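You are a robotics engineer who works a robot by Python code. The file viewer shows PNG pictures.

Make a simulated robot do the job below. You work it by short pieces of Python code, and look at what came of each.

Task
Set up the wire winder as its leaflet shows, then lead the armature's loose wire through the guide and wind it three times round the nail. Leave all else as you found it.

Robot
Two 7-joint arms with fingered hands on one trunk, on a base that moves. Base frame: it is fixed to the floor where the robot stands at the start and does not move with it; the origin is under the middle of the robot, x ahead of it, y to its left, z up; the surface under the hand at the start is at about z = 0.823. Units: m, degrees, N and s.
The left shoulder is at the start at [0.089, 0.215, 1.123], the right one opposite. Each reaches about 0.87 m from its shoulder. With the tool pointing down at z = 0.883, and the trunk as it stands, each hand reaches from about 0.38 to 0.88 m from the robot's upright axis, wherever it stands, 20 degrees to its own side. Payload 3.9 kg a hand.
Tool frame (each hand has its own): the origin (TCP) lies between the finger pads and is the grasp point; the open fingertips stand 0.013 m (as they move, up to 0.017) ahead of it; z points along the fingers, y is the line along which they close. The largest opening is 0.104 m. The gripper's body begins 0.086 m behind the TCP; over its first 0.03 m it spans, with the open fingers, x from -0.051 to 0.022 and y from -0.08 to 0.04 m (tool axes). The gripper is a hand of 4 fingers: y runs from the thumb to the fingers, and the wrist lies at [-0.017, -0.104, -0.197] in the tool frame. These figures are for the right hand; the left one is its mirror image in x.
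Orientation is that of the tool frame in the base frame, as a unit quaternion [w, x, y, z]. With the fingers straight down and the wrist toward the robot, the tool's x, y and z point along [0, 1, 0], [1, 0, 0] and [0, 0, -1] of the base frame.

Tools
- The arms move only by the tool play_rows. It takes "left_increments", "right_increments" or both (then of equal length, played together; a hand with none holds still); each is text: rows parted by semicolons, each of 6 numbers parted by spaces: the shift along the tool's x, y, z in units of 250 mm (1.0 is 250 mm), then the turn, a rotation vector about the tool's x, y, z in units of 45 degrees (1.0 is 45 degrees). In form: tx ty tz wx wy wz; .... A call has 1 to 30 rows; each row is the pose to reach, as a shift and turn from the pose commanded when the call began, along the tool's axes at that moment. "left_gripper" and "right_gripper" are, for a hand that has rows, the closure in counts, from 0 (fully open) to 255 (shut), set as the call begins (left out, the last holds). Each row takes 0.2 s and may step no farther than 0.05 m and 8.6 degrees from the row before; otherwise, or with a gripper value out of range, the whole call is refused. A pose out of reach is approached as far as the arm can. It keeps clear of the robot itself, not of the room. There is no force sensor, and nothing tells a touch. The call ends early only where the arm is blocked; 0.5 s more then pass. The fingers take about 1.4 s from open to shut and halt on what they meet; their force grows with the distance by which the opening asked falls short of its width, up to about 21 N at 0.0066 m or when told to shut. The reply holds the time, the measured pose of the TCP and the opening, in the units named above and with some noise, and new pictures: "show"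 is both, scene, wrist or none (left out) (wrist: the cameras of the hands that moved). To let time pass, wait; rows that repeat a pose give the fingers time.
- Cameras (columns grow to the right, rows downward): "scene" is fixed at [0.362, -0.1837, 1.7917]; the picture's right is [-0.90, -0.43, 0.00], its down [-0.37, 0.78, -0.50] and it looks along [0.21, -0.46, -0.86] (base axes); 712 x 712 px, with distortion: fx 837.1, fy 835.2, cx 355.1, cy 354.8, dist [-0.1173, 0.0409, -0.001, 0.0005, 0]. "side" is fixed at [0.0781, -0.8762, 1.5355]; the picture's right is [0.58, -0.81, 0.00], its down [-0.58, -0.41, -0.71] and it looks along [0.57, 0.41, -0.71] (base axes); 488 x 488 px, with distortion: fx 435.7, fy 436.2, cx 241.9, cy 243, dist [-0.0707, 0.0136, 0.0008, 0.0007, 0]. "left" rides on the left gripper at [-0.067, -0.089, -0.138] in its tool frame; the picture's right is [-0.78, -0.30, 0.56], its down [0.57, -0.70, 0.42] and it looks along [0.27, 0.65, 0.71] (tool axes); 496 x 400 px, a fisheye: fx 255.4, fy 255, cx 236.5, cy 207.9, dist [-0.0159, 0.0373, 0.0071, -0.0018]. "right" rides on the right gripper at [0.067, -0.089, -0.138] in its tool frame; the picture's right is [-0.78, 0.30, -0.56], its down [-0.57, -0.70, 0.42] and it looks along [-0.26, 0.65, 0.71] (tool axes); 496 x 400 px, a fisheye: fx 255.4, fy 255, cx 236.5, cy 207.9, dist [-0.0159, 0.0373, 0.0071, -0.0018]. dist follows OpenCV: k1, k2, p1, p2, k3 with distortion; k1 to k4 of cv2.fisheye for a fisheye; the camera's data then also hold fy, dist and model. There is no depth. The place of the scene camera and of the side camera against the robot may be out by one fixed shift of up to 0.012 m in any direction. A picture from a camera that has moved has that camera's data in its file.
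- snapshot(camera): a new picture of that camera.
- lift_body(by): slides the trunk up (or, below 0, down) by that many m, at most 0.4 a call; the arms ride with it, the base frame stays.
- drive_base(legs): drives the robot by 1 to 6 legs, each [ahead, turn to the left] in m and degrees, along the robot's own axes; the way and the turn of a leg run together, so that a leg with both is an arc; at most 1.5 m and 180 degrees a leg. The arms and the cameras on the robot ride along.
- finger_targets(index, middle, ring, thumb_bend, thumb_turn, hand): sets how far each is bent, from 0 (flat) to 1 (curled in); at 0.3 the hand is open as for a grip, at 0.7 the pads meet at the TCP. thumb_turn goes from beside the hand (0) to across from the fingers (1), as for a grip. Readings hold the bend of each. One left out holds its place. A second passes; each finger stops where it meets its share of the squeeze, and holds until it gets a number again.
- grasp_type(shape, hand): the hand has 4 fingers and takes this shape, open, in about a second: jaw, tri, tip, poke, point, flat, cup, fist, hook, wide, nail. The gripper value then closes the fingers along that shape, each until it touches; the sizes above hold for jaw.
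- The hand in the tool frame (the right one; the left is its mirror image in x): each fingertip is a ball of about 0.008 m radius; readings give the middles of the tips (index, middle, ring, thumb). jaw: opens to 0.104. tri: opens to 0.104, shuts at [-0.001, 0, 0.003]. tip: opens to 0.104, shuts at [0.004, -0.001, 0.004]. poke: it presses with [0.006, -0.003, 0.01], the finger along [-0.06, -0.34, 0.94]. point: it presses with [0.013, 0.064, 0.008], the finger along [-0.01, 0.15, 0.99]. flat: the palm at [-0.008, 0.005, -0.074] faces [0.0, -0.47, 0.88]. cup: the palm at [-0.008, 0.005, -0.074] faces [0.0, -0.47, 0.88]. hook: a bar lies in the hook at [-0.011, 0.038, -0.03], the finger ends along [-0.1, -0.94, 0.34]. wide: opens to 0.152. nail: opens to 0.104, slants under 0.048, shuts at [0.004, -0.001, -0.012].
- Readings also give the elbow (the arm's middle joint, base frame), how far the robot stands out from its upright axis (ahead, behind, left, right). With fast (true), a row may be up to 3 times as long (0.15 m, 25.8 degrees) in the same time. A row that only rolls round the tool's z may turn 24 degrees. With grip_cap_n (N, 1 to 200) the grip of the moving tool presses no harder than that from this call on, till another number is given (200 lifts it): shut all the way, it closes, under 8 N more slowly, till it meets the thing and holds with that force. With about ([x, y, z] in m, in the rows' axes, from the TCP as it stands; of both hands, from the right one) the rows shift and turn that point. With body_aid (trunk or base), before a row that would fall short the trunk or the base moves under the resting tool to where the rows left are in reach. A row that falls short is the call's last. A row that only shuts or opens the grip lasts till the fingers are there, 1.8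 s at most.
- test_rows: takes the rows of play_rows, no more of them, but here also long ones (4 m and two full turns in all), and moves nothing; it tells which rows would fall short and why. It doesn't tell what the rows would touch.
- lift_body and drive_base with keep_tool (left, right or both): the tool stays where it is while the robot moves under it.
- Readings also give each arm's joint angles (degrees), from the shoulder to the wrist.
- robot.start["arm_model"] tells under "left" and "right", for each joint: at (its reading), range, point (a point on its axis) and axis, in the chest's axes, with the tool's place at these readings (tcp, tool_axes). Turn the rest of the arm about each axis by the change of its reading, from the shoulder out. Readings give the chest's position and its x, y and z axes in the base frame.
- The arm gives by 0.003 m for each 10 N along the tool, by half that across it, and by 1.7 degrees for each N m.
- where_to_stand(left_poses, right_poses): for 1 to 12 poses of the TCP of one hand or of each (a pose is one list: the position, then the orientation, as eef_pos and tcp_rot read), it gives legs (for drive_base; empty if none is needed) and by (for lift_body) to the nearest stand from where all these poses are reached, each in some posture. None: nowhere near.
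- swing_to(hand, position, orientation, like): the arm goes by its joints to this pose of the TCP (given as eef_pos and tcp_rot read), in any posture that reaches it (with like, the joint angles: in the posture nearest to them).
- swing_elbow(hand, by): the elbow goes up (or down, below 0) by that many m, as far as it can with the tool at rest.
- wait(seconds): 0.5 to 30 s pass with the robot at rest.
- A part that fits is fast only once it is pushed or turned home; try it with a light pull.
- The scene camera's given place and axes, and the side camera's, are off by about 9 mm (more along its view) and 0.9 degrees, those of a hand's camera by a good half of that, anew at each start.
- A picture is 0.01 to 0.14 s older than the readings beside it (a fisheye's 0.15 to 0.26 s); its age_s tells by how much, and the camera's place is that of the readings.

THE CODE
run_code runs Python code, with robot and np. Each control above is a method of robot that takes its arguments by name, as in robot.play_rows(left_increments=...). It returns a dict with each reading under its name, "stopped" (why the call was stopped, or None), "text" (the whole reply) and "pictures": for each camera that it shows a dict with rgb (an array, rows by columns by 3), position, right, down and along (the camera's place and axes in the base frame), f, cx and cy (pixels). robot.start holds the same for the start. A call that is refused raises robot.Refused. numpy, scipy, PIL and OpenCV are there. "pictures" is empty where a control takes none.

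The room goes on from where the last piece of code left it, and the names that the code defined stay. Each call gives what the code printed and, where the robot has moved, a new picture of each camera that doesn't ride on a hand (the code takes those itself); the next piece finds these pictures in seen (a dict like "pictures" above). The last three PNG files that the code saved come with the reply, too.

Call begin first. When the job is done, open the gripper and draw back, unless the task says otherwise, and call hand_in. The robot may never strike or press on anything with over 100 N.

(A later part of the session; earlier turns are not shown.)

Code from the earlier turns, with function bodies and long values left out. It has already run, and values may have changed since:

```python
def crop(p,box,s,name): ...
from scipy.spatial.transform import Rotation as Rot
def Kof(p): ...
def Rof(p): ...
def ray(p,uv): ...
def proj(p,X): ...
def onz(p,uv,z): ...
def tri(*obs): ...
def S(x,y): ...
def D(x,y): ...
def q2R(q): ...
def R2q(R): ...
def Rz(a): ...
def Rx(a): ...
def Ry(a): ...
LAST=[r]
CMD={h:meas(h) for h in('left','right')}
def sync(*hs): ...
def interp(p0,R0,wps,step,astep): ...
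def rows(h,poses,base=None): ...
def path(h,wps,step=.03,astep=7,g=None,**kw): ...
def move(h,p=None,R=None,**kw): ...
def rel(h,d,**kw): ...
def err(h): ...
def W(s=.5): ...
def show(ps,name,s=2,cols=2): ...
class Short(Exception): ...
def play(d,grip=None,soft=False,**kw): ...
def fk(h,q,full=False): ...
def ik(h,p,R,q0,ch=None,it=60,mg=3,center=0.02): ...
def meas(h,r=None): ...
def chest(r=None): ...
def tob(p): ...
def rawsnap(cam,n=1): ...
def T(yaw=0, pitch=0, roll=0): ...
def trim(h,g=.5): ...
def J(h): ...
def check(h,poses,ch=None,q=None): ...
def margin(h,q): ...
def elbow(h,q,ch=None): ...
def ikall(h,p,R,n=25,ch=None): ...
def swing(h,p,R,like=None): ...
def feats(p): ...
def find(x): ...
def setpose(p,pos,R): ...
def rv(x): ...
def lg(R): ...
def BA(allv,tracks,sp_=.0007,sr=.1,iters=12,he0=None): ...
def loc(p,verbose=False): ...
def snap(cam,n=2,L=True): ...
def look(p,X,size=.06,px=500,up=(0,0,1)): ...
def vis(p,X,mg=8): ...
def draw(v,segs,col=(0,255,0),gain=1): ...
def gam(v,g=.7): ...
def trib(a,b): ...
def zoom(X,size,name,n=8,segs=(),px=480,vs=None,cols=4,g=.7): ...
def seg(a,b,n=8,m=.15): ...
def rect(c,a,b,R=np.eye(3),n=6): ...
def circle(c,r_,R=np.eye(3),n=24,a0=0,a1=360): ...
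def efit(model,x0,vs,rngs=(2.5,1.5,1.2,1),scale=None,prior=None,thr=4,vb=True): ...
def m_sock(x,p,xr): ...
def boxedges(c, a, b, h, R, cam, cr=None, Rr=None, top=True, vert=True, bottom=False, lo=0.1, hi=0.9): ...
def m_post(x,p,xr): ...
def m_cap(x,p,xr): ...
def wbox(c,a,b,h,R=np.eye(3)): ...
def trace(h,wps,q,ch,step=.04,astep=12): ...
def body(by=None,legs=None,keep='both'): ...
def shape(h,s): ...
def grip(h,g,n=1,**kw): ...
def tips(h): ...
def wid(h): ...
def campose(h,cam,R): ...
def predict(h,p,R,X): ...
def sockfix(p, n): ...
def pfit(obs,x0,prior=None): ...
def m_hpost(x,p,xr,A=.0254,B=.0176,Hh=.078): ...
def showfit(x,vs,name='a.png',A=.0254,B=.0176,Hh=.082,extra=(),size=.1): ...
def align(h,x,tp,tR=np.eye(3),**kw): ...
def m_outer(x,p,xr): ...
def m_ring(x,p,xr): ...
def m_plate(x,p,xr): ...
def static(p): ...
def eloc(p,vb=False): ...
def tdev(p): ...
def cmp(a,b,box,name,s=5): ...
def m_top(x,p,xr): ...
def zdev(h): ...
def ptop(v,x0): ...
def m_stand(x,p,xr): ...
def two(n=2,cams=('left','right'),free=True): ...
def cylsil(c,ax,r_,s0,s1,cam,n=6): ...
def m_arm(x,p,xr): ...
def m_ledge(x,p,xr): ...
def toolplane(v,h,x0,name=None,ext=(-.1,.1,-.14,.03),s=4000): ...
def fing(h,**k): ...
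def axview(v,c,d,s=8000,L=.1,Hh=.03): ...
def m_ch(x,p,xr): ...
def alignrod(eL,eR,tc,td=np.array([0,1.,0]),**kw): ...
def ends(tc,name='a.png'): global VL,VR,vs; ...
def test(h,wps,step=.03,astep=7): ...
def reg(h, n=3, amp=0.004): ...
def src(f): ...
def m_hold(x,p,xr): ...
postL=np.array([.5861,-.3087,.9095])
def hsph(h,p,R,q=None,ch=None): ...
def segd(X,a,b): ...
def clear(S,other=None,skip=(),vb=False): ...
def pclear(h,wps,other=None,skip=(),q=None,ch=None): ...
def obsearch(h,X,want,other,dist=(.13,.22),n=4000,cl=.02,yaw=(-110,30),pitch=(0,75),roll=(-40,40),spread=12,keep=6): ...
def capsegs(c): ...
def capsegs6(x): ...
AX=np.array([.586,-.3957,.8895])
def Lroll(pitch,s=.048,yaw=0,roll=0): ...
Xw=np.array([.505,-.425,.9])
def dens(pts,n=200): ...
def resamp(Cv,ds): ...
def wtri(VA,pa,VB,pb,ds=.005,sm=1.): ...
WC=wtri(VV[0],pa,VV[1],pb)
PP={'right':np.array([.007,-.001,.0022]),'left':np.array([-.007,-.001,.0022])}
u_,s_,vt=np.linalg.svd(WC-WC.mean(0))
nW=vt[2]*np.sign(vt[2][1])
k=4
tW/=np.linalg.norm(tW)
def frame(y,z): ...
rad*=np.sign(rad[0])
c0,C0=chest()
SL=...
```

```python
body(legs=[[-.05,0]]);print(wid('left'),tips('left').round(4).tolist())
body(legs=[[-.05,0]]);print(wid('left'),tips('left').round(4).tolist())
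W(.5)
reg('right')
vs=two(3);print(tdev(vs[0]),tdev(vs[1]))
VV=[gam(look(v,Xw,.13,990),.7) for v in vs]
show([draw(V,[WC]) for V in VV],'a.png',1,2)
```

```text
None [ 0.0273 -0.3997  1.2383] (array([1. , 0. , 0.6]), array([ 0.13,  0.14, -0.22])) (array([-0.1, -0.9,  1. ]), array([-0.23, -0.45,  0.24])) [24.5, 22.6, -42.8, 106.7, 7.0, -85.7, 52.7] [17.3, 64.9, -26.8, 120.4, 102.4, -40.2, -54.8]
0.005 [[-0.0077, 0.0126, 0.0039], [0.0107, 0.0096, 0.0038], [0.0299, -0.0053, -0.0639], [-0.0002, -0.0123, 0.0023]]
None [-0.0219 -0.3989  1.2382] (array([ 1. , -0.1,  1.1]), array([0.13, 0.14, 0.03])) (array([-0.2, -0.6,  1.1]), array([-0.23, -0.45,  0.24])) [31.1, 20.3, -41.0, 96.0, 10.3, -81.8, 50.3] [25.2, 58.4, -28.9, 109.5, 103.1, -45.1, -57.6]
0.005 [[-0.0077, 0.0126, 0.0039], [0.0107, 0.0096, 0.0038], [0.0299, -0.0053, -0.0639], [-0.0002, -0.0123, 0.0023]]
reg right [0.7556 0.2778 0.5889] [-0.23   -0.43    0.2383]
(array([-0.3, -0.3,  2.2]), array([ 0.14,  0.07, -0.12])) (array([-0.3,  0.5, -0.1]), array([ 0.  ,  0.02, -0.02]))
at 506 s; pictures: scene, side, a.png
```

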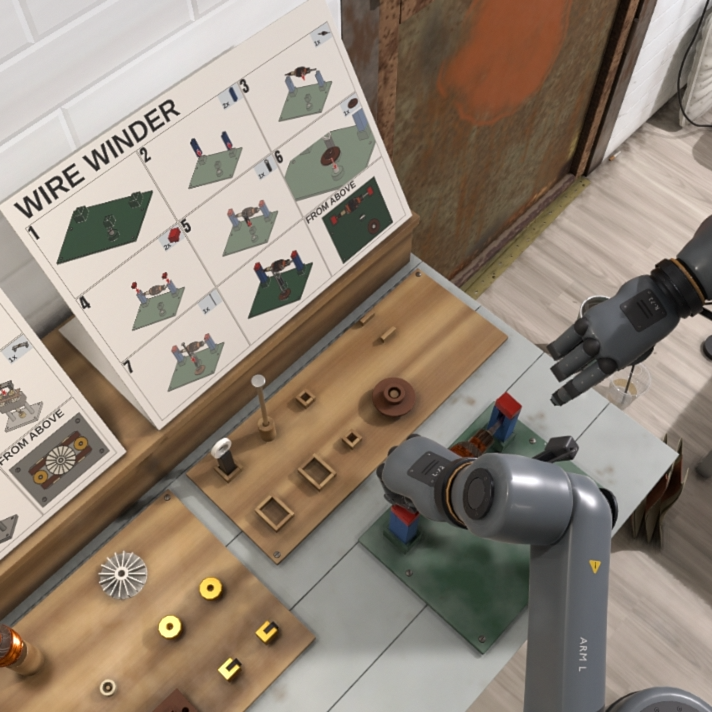

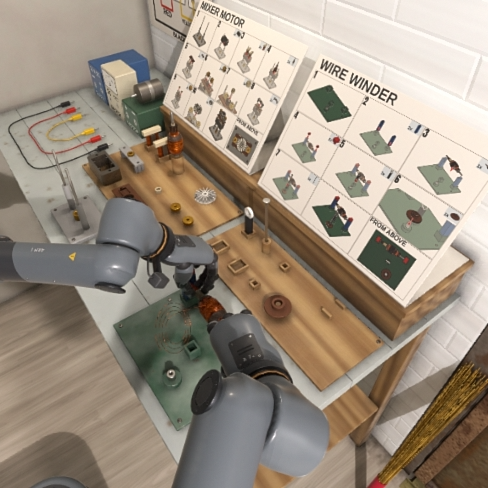

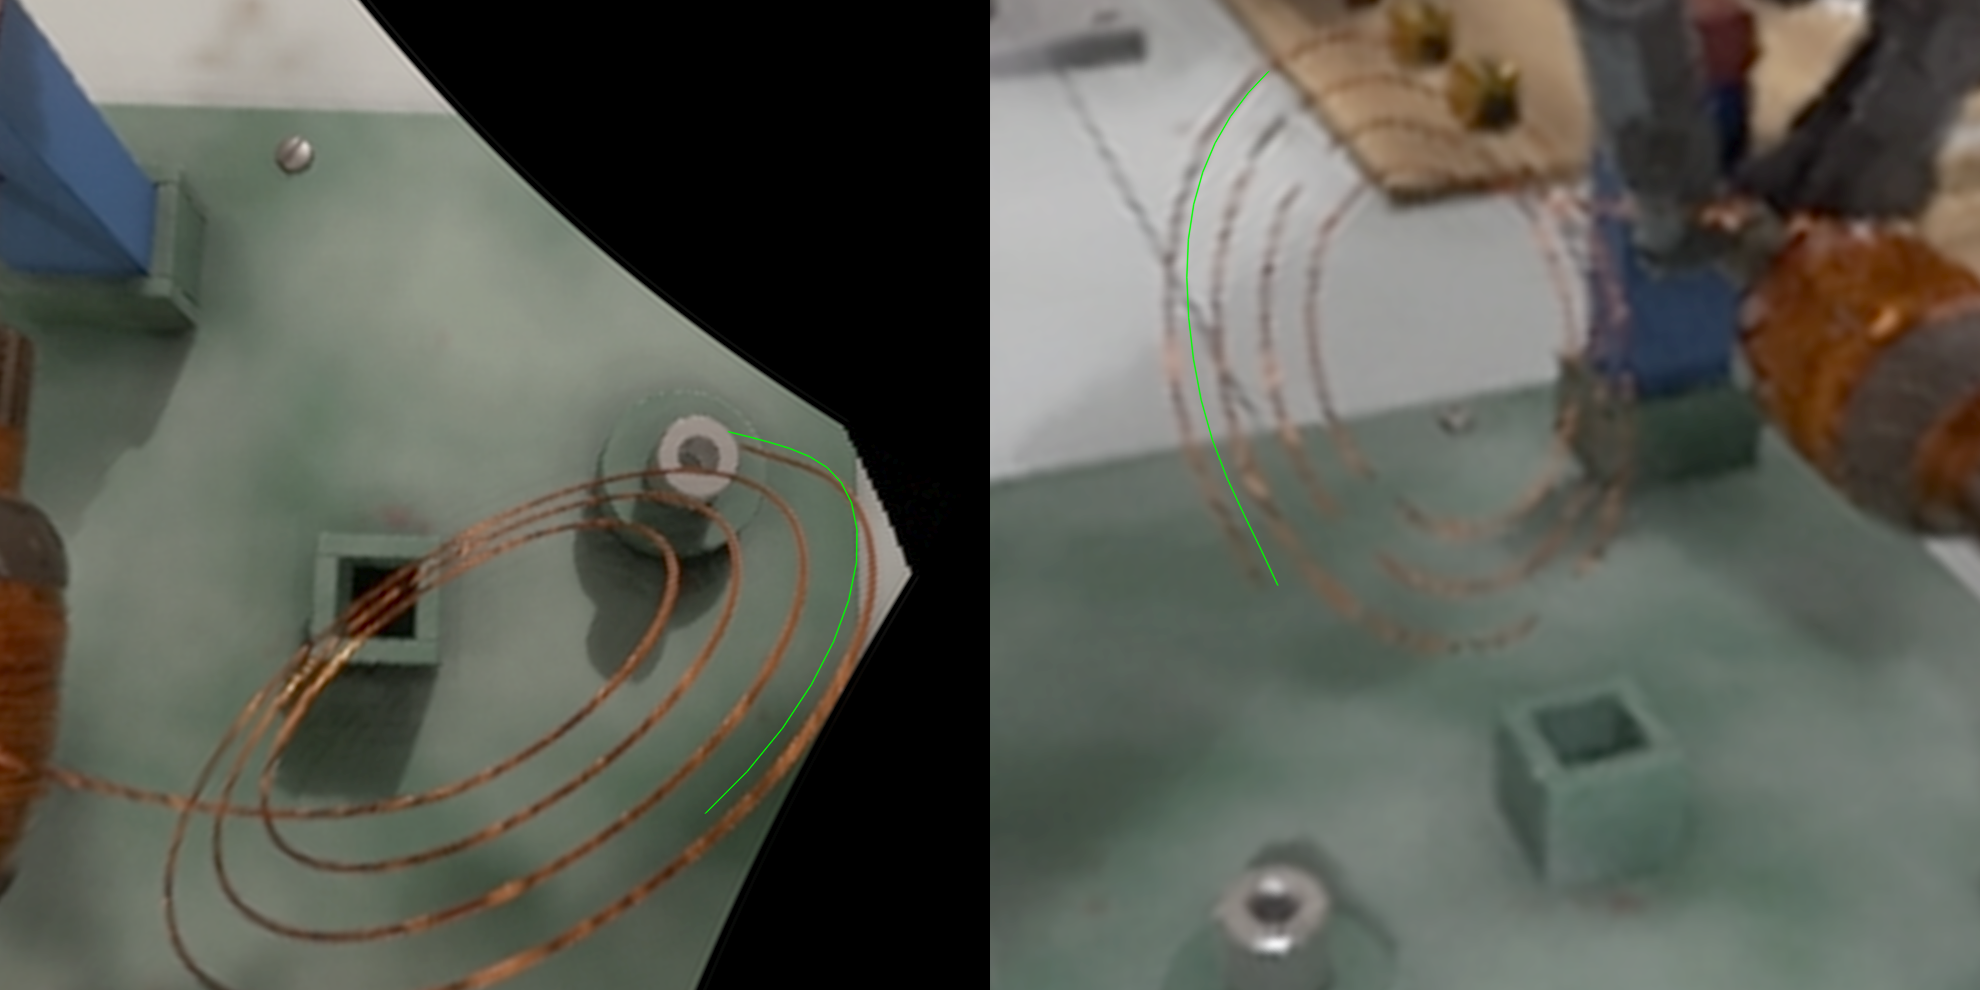

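```python
rel('left',[.001,0,-.0015]);LOFF=np.array([.001,0,-.0015])
a=15
z=rad*np.cos(np.radians(a))-tW*np.sin(np.radians(a));RW=frame(nW,z);pW=WC[4]-RW@PP['right']
SL=hsph('left',*CMD['left'],J('left'))
wr=[(np.array([.47,-.52,.95]),Rot.from_matrix([CMD['right'][1],RW]).mean().as_matrix()),(pW-RW[:,2]*.06,RW),(pW-RW[:,2]*.03,RW)]
print(pclear('right',wr,SL,skip=('coil',)))
path('right',wr,step=.015);W(.5)
print(J('right'))
vs=two(3);print(tdev(vs[0]),tdev(vs[1]))
Xw=WC[5]
VV=[gam(look(v,Xw,.09,900),.7) for v in vs]
ppw=CMD['right'][0]+RW@PP['right']
show([draw(V,[WC,[ppw]]) for V in VV],'a.png',1,2)
```

```text
(np.float64(0.039), 'other', 'margin', 4, 'err', np.float64(0.0), array([  12.,   60.,  -43.,  135.,   62.,  -36., -114.]))
[10.9, 60.0, -42.3, 135.5, 62.7, -36.0, -114.6]
(array([-0.5, -0.2,  3.3]), array([ 0.06,  0.03, -0.11])) (array([-0.8, -0.2,  0.1]), array([ 0.24,  0.08, -0.08]))
at 511 s; pictures: scene, side, a.png
```

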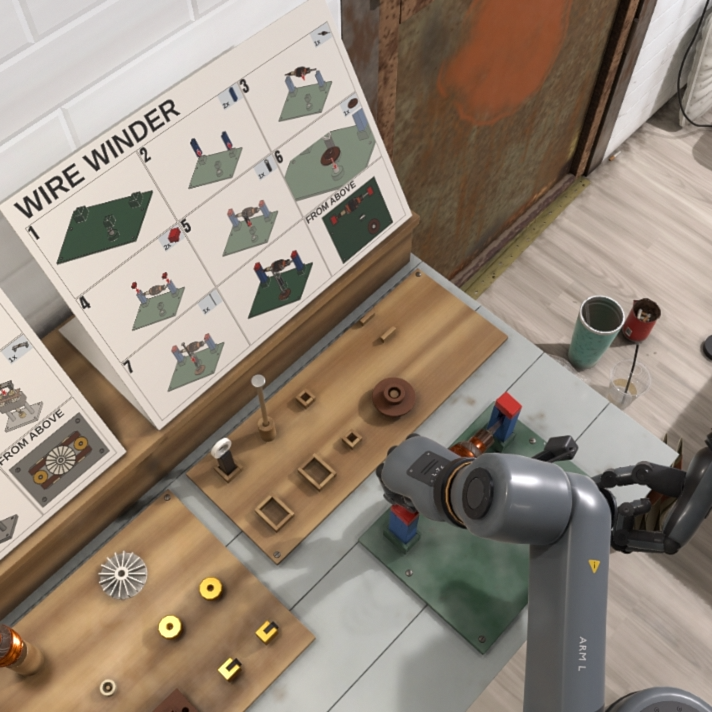

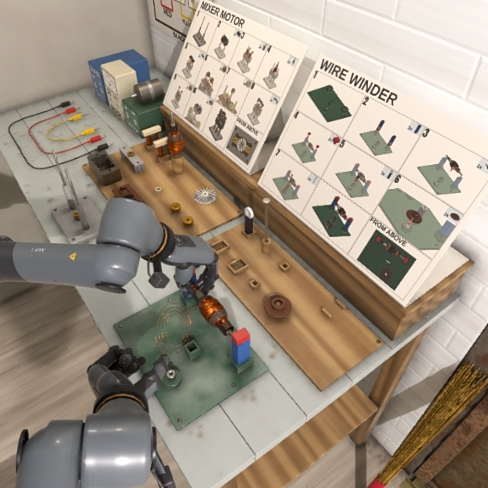

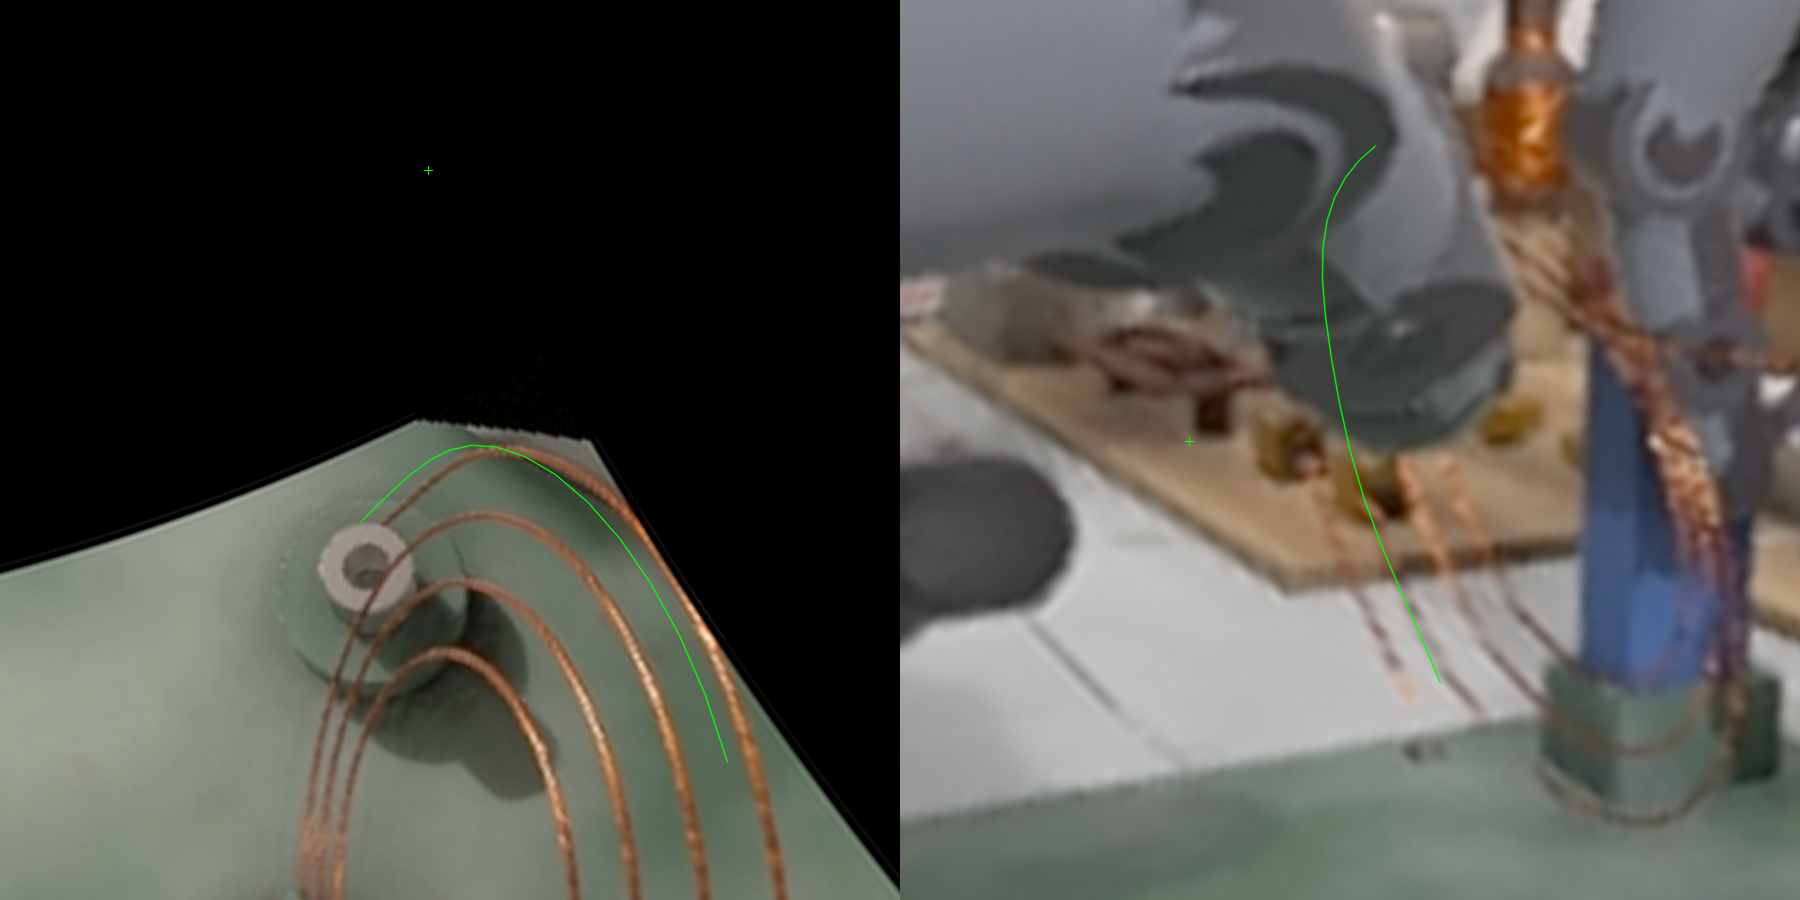

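```python
rel('left',[.0005,0,.003]);LOFF+=[.0005,0,.003];W(1)
vs=two(3);print(tdev(vs[0]),tdev(vs[1]),err('left'))
VV=[gam(look(v,Xw,.09,900),.7) for v in vs]
show([draw(V,[WC]) for V in VV],'a.png',1,2)
```

```text
(array([ 0.1, -0.9,  4.1]), array([ 0.06, -0.09, -0.1 ])) (array([-0.2, -0.4, -0.2]), array([-0.11, -0.22,  0.02])) (array([ 0.1, -0.2,  2.5]), array([ 0.09, -0.11,  0.03]))
at 514 s; pictures: scene, side, a.png
```

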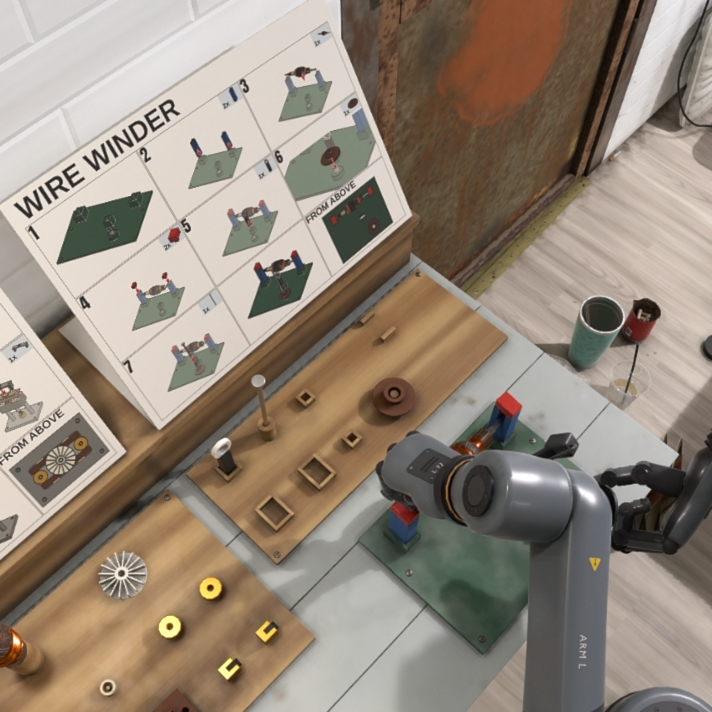

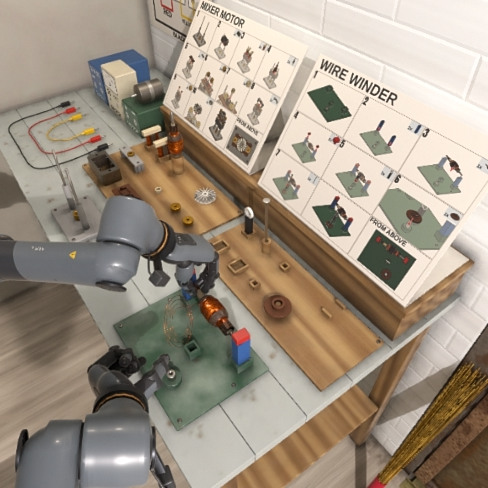

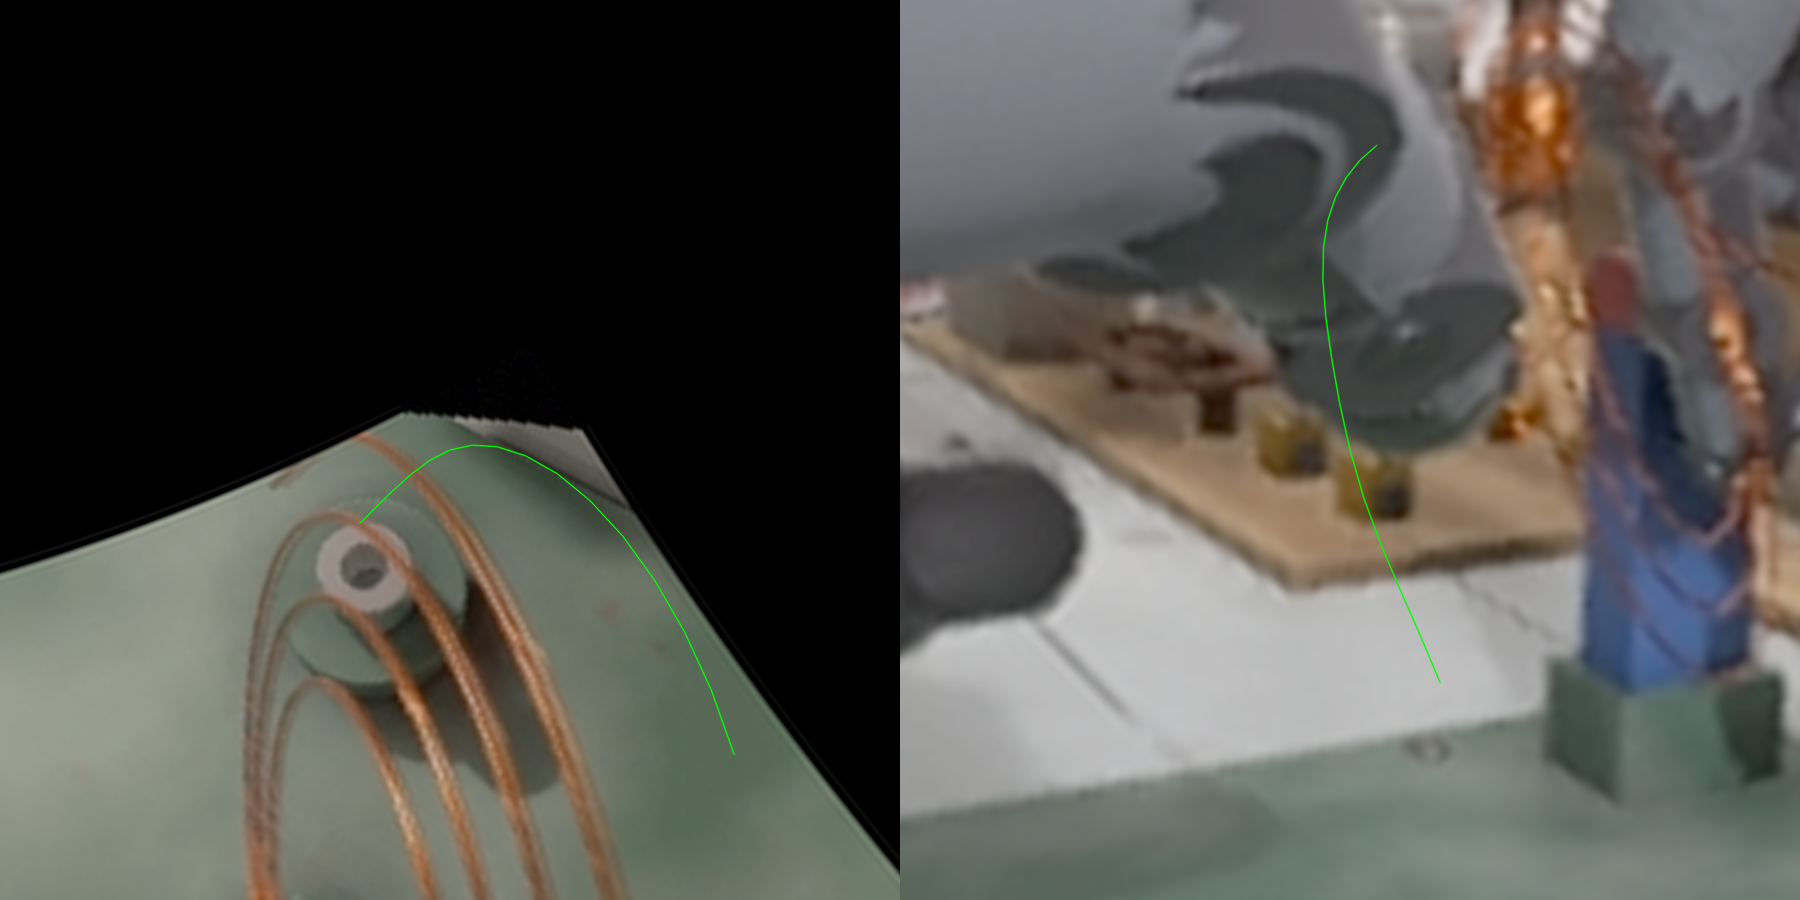

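```python
CMD['left']=(CMD['left'][0]+[0,-.0004,.0033],CMD['left'][1])
print(CMD['left'][0]-Lroll(-3,.052)[0])
move('left',*Lroll(-3,.052),step=.001);W(3)
vs=two(3);print(tdev(vs[0]),tdev(vs[1]),err('left'))
VV=[gam(look(v,Xw,.09,900),.7) for v in vs]
show([draw(V,[WC]) for V in VV],'a.png',1,2)
show([draw(gam(vs[0]),[np.array([AX+[0,s,0] for s in np.linspace(-.08,.08,20)])]),gam(vs[1])],'b.png',2,2)
```

```text
[ 0.0015 -0.0004  0.0048]
(array([ 1.1, -1. ,  5. ]), array([-0.02, -0.39, -0.12])) (array([-0.8, -0.6,  0. ]), array([-0.06, -0.26,  0.01])) (array([ 1.3, -1.2,  5. ]), array([-0.04, -0.3 , -0.12]))
at 519 s; pictures: scene, side, a.png, b.png
```

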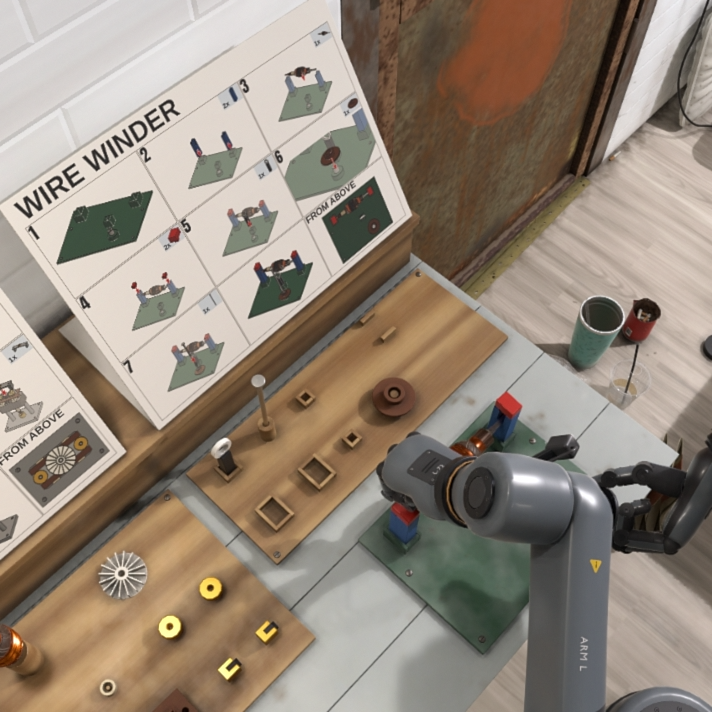

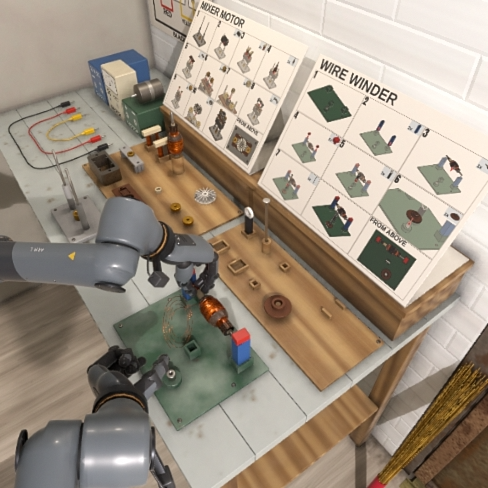

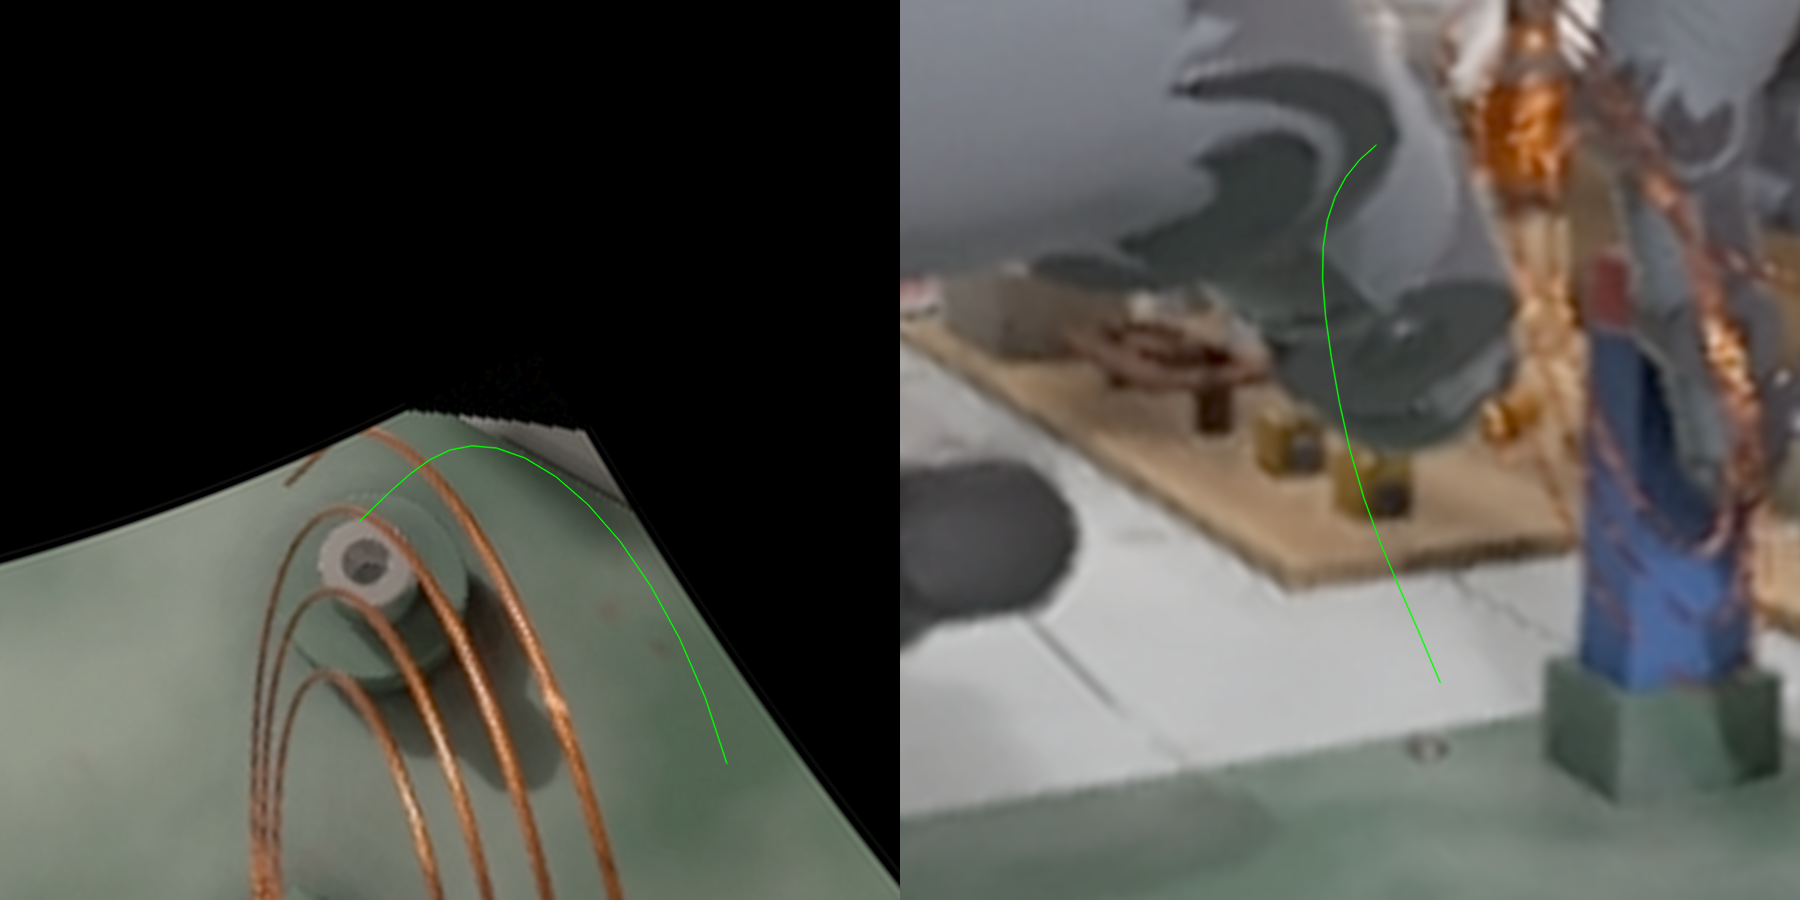

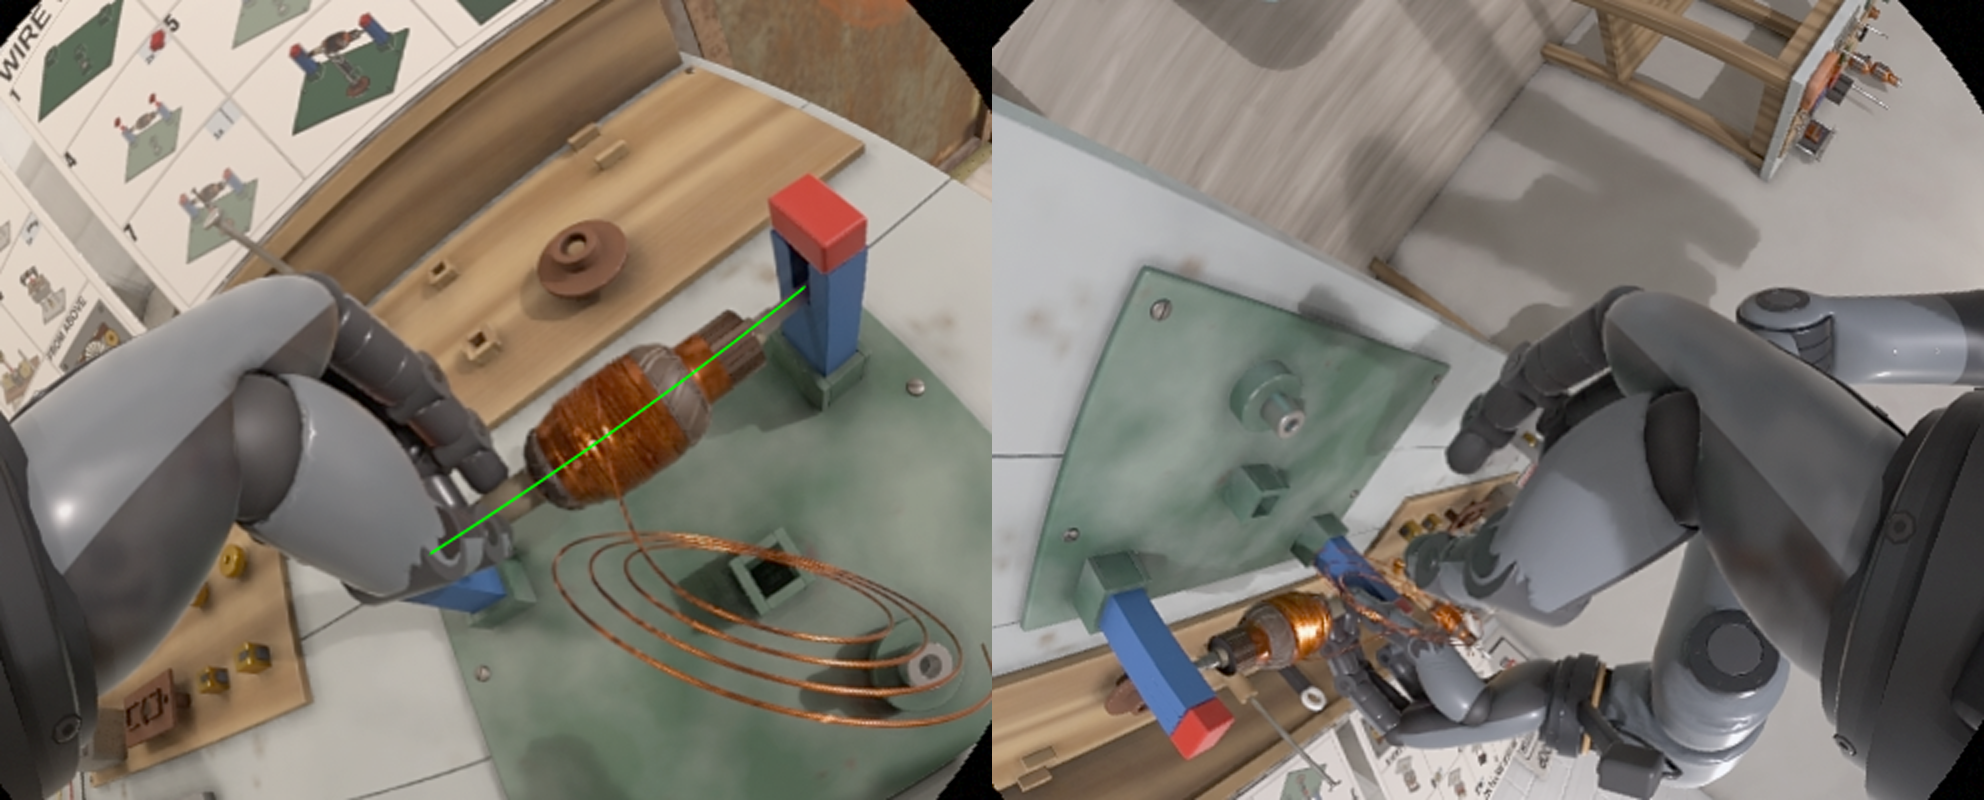

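```python
print(tips('left'),wid('left'),LAST[0]['left_bend'],J('left'))
Xs=AX+[0,.05,0]
segs=[circle(AX+[0,s,0],r,Rx(90)) for s,r in((.013,.0195),(-.02,.0195),(.045,.0065))]+wbox(postL,.0254,.0176,.06)+wbox(postL+[0,0,.012],.0254,.0176,.012)
sd=snap('side',3)
show([draw(gam(look(v,Xs,.12,640)),segs) for v in vs+[sd]]+[gam(look(v,Xs,.12,640),.6) for v in vs+[sd]],'a.png',1,3)
```

```text
[[-0.0083  0.0111  0.0037]
 [ 0.0116  0.01    0.0029]
 [ 0.0294 -0.0058 -0.0601]
 [ 0.0004 -0.0097  0.0028]] 0.0052 [0.67, 0.69, 0.99, 0.68, 1.0] [31.3, 20.2, -40.8, 96.0, 10.2, -81.6, 50.2]
at 519 s; pictures: a.png
```

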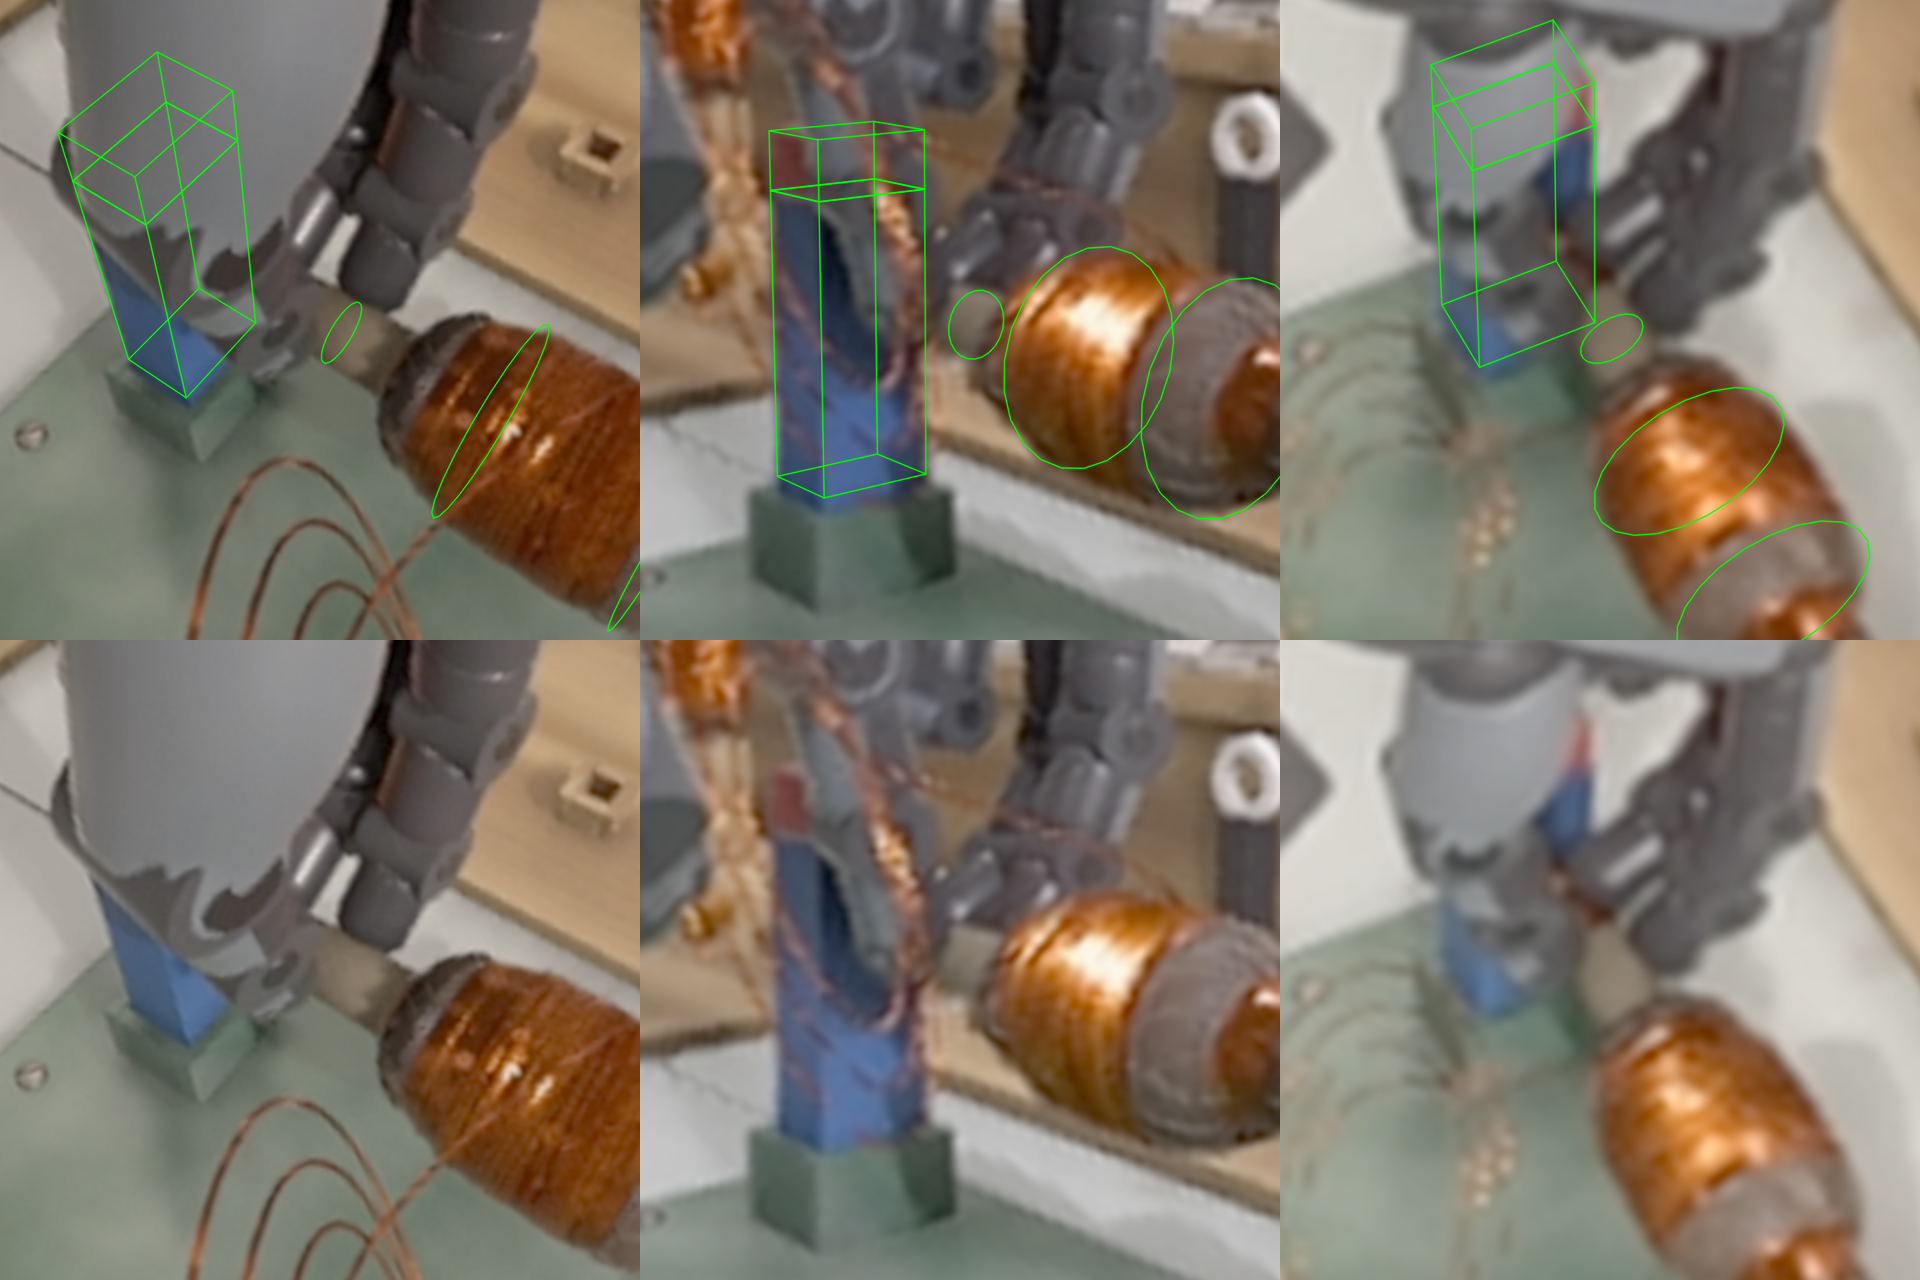

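```python
grip('left',255,n=3,grip_cap_n=3);W(1.5)
print(tips('left'),wid('left'),err('left'))
W(2)
vs=two(3);print(tdev(vs[0]),tdev(vs[1]),err('left'))
show([gam(v) for v in vs],'b.png',2,2)
```

```text
[[-0.0089  0.011   0.0035]
 [ 0.0116  0.01    0.0029]
 [ 0.0295 -0.0054 -0.0599]
 [-0.0001 -0.0103  0.0018]] 0.0071 (array([ 1.3, -1.3,  4.6]), array([ 0.03, -0.2 ,  0.03]))
(array([ 1.1, -0.9,  4.5]), array([-0.1 , -0.36, -0.05])) (array([-0.7, -0.5,  0. ]), array([-0.09, -0.24, -0.03])) (array([ 1.3, -1.3,  4.6]), array([ 0.03, -0.2 ,  0.03]))
at 523 s; pictures: scene, side, b.png
```

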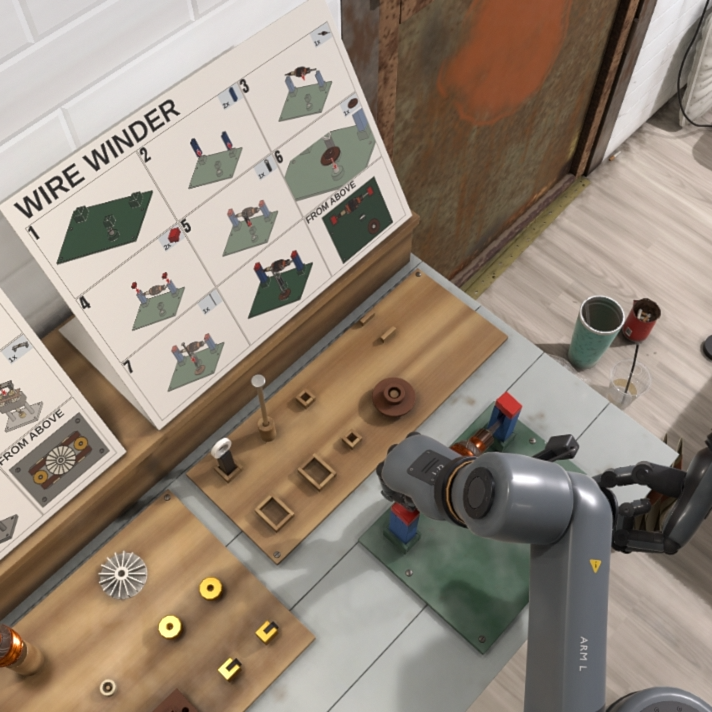

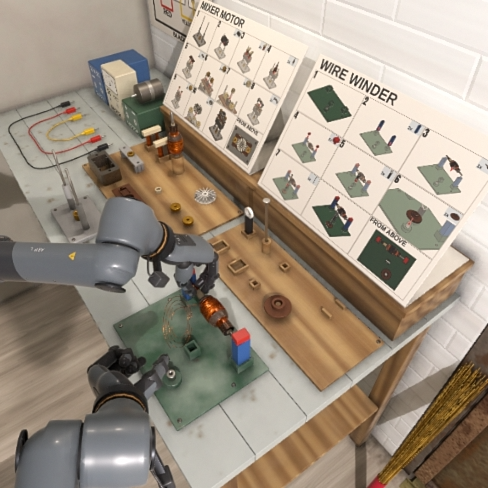

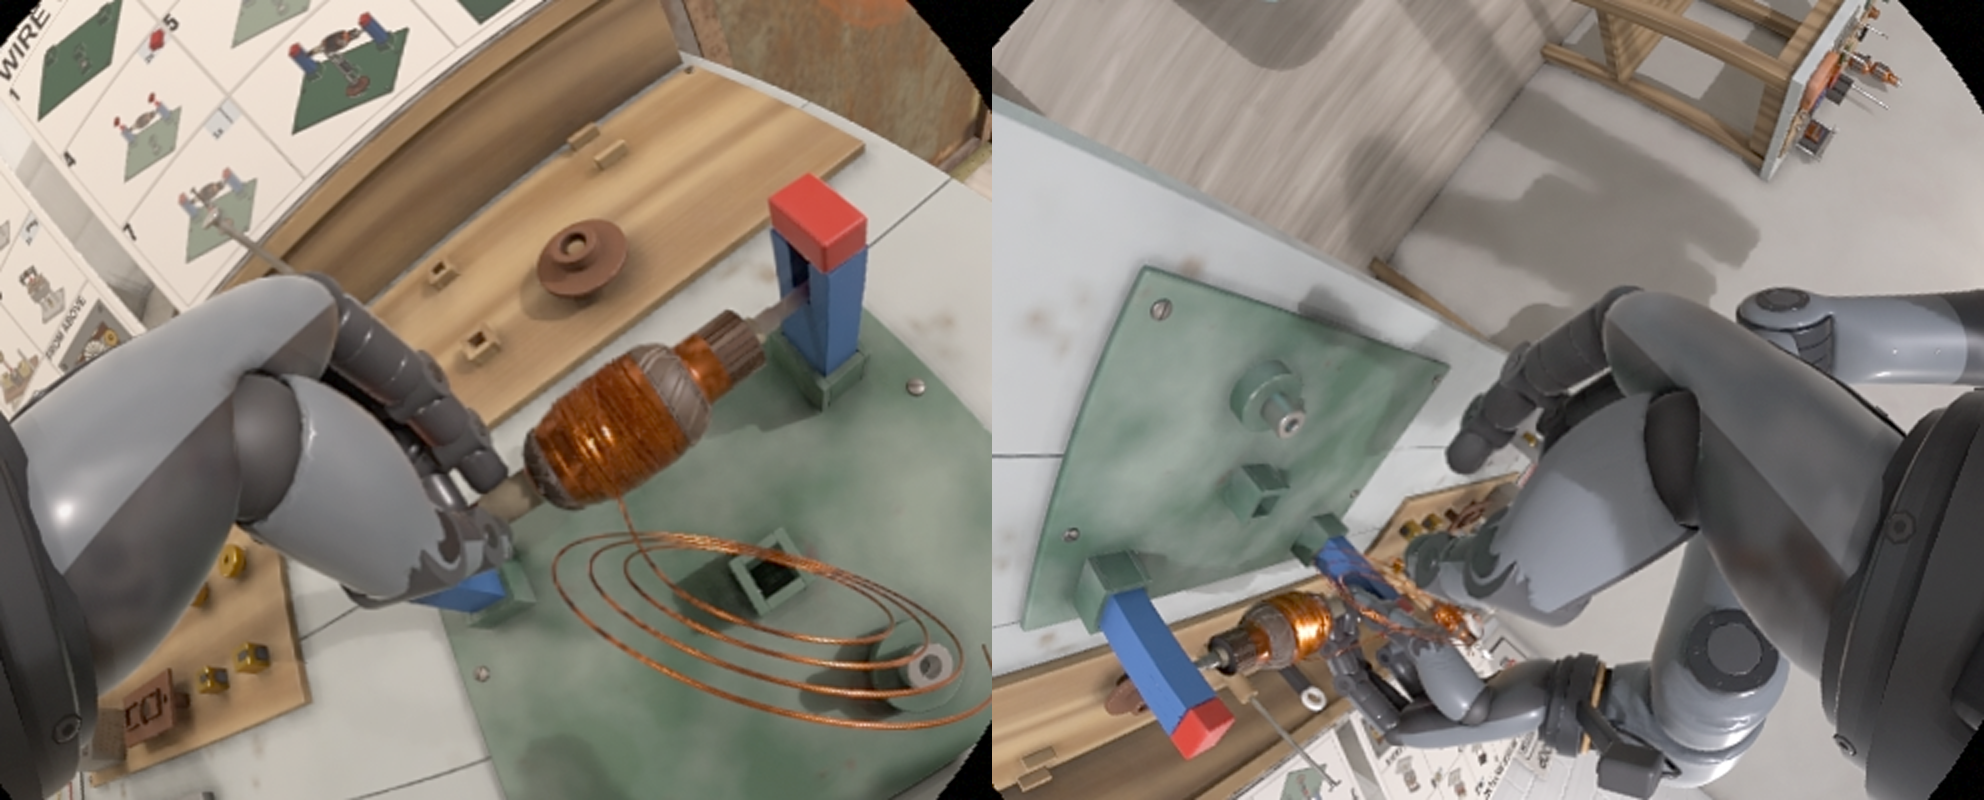

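```python
nom=Lroll(-3,.052)[0]
for i in range(5):
    rel('left',[.0002,-.0002,.001]);W(.5);v=two(1,('left',))[0]
    print(np.round((CMD['left'][0]-nom)*1e3,1),np.round((v['tool'][0]-nom)*1e3,1),err('left')[0],tips('left')[[0,3],1])
```

```text
[ 0.2 -0.2  1. ] [ 2.2 -1.5  3.6] [ 1.  -1.3  3.8] [ 0.0123 -0.0103]
[ 0.4 -0.4  2. ] [ 0.9 -0.9  4.8] [ 0.8 -1.   3. ] [ 0.0123 -0.0103]
[ 0.6 -0.6  3. ] [ 0.5 -0.9  5.3] [ 1.4 -0.4  3.4] [ 0.0123 -0.0111]
[ 0.8 -0.8  4. ] [ 0.9 -1.1  5.4] [ 1.6 -0.3  2.4] [ 0.0123 -0.0111]
[ 1. -1.  5.] [ 1.1 -1.   5.6] [0.3 0.5 0.3] [ 0.0113 -0.0111]
at 528 s; pictures: scene, side
```

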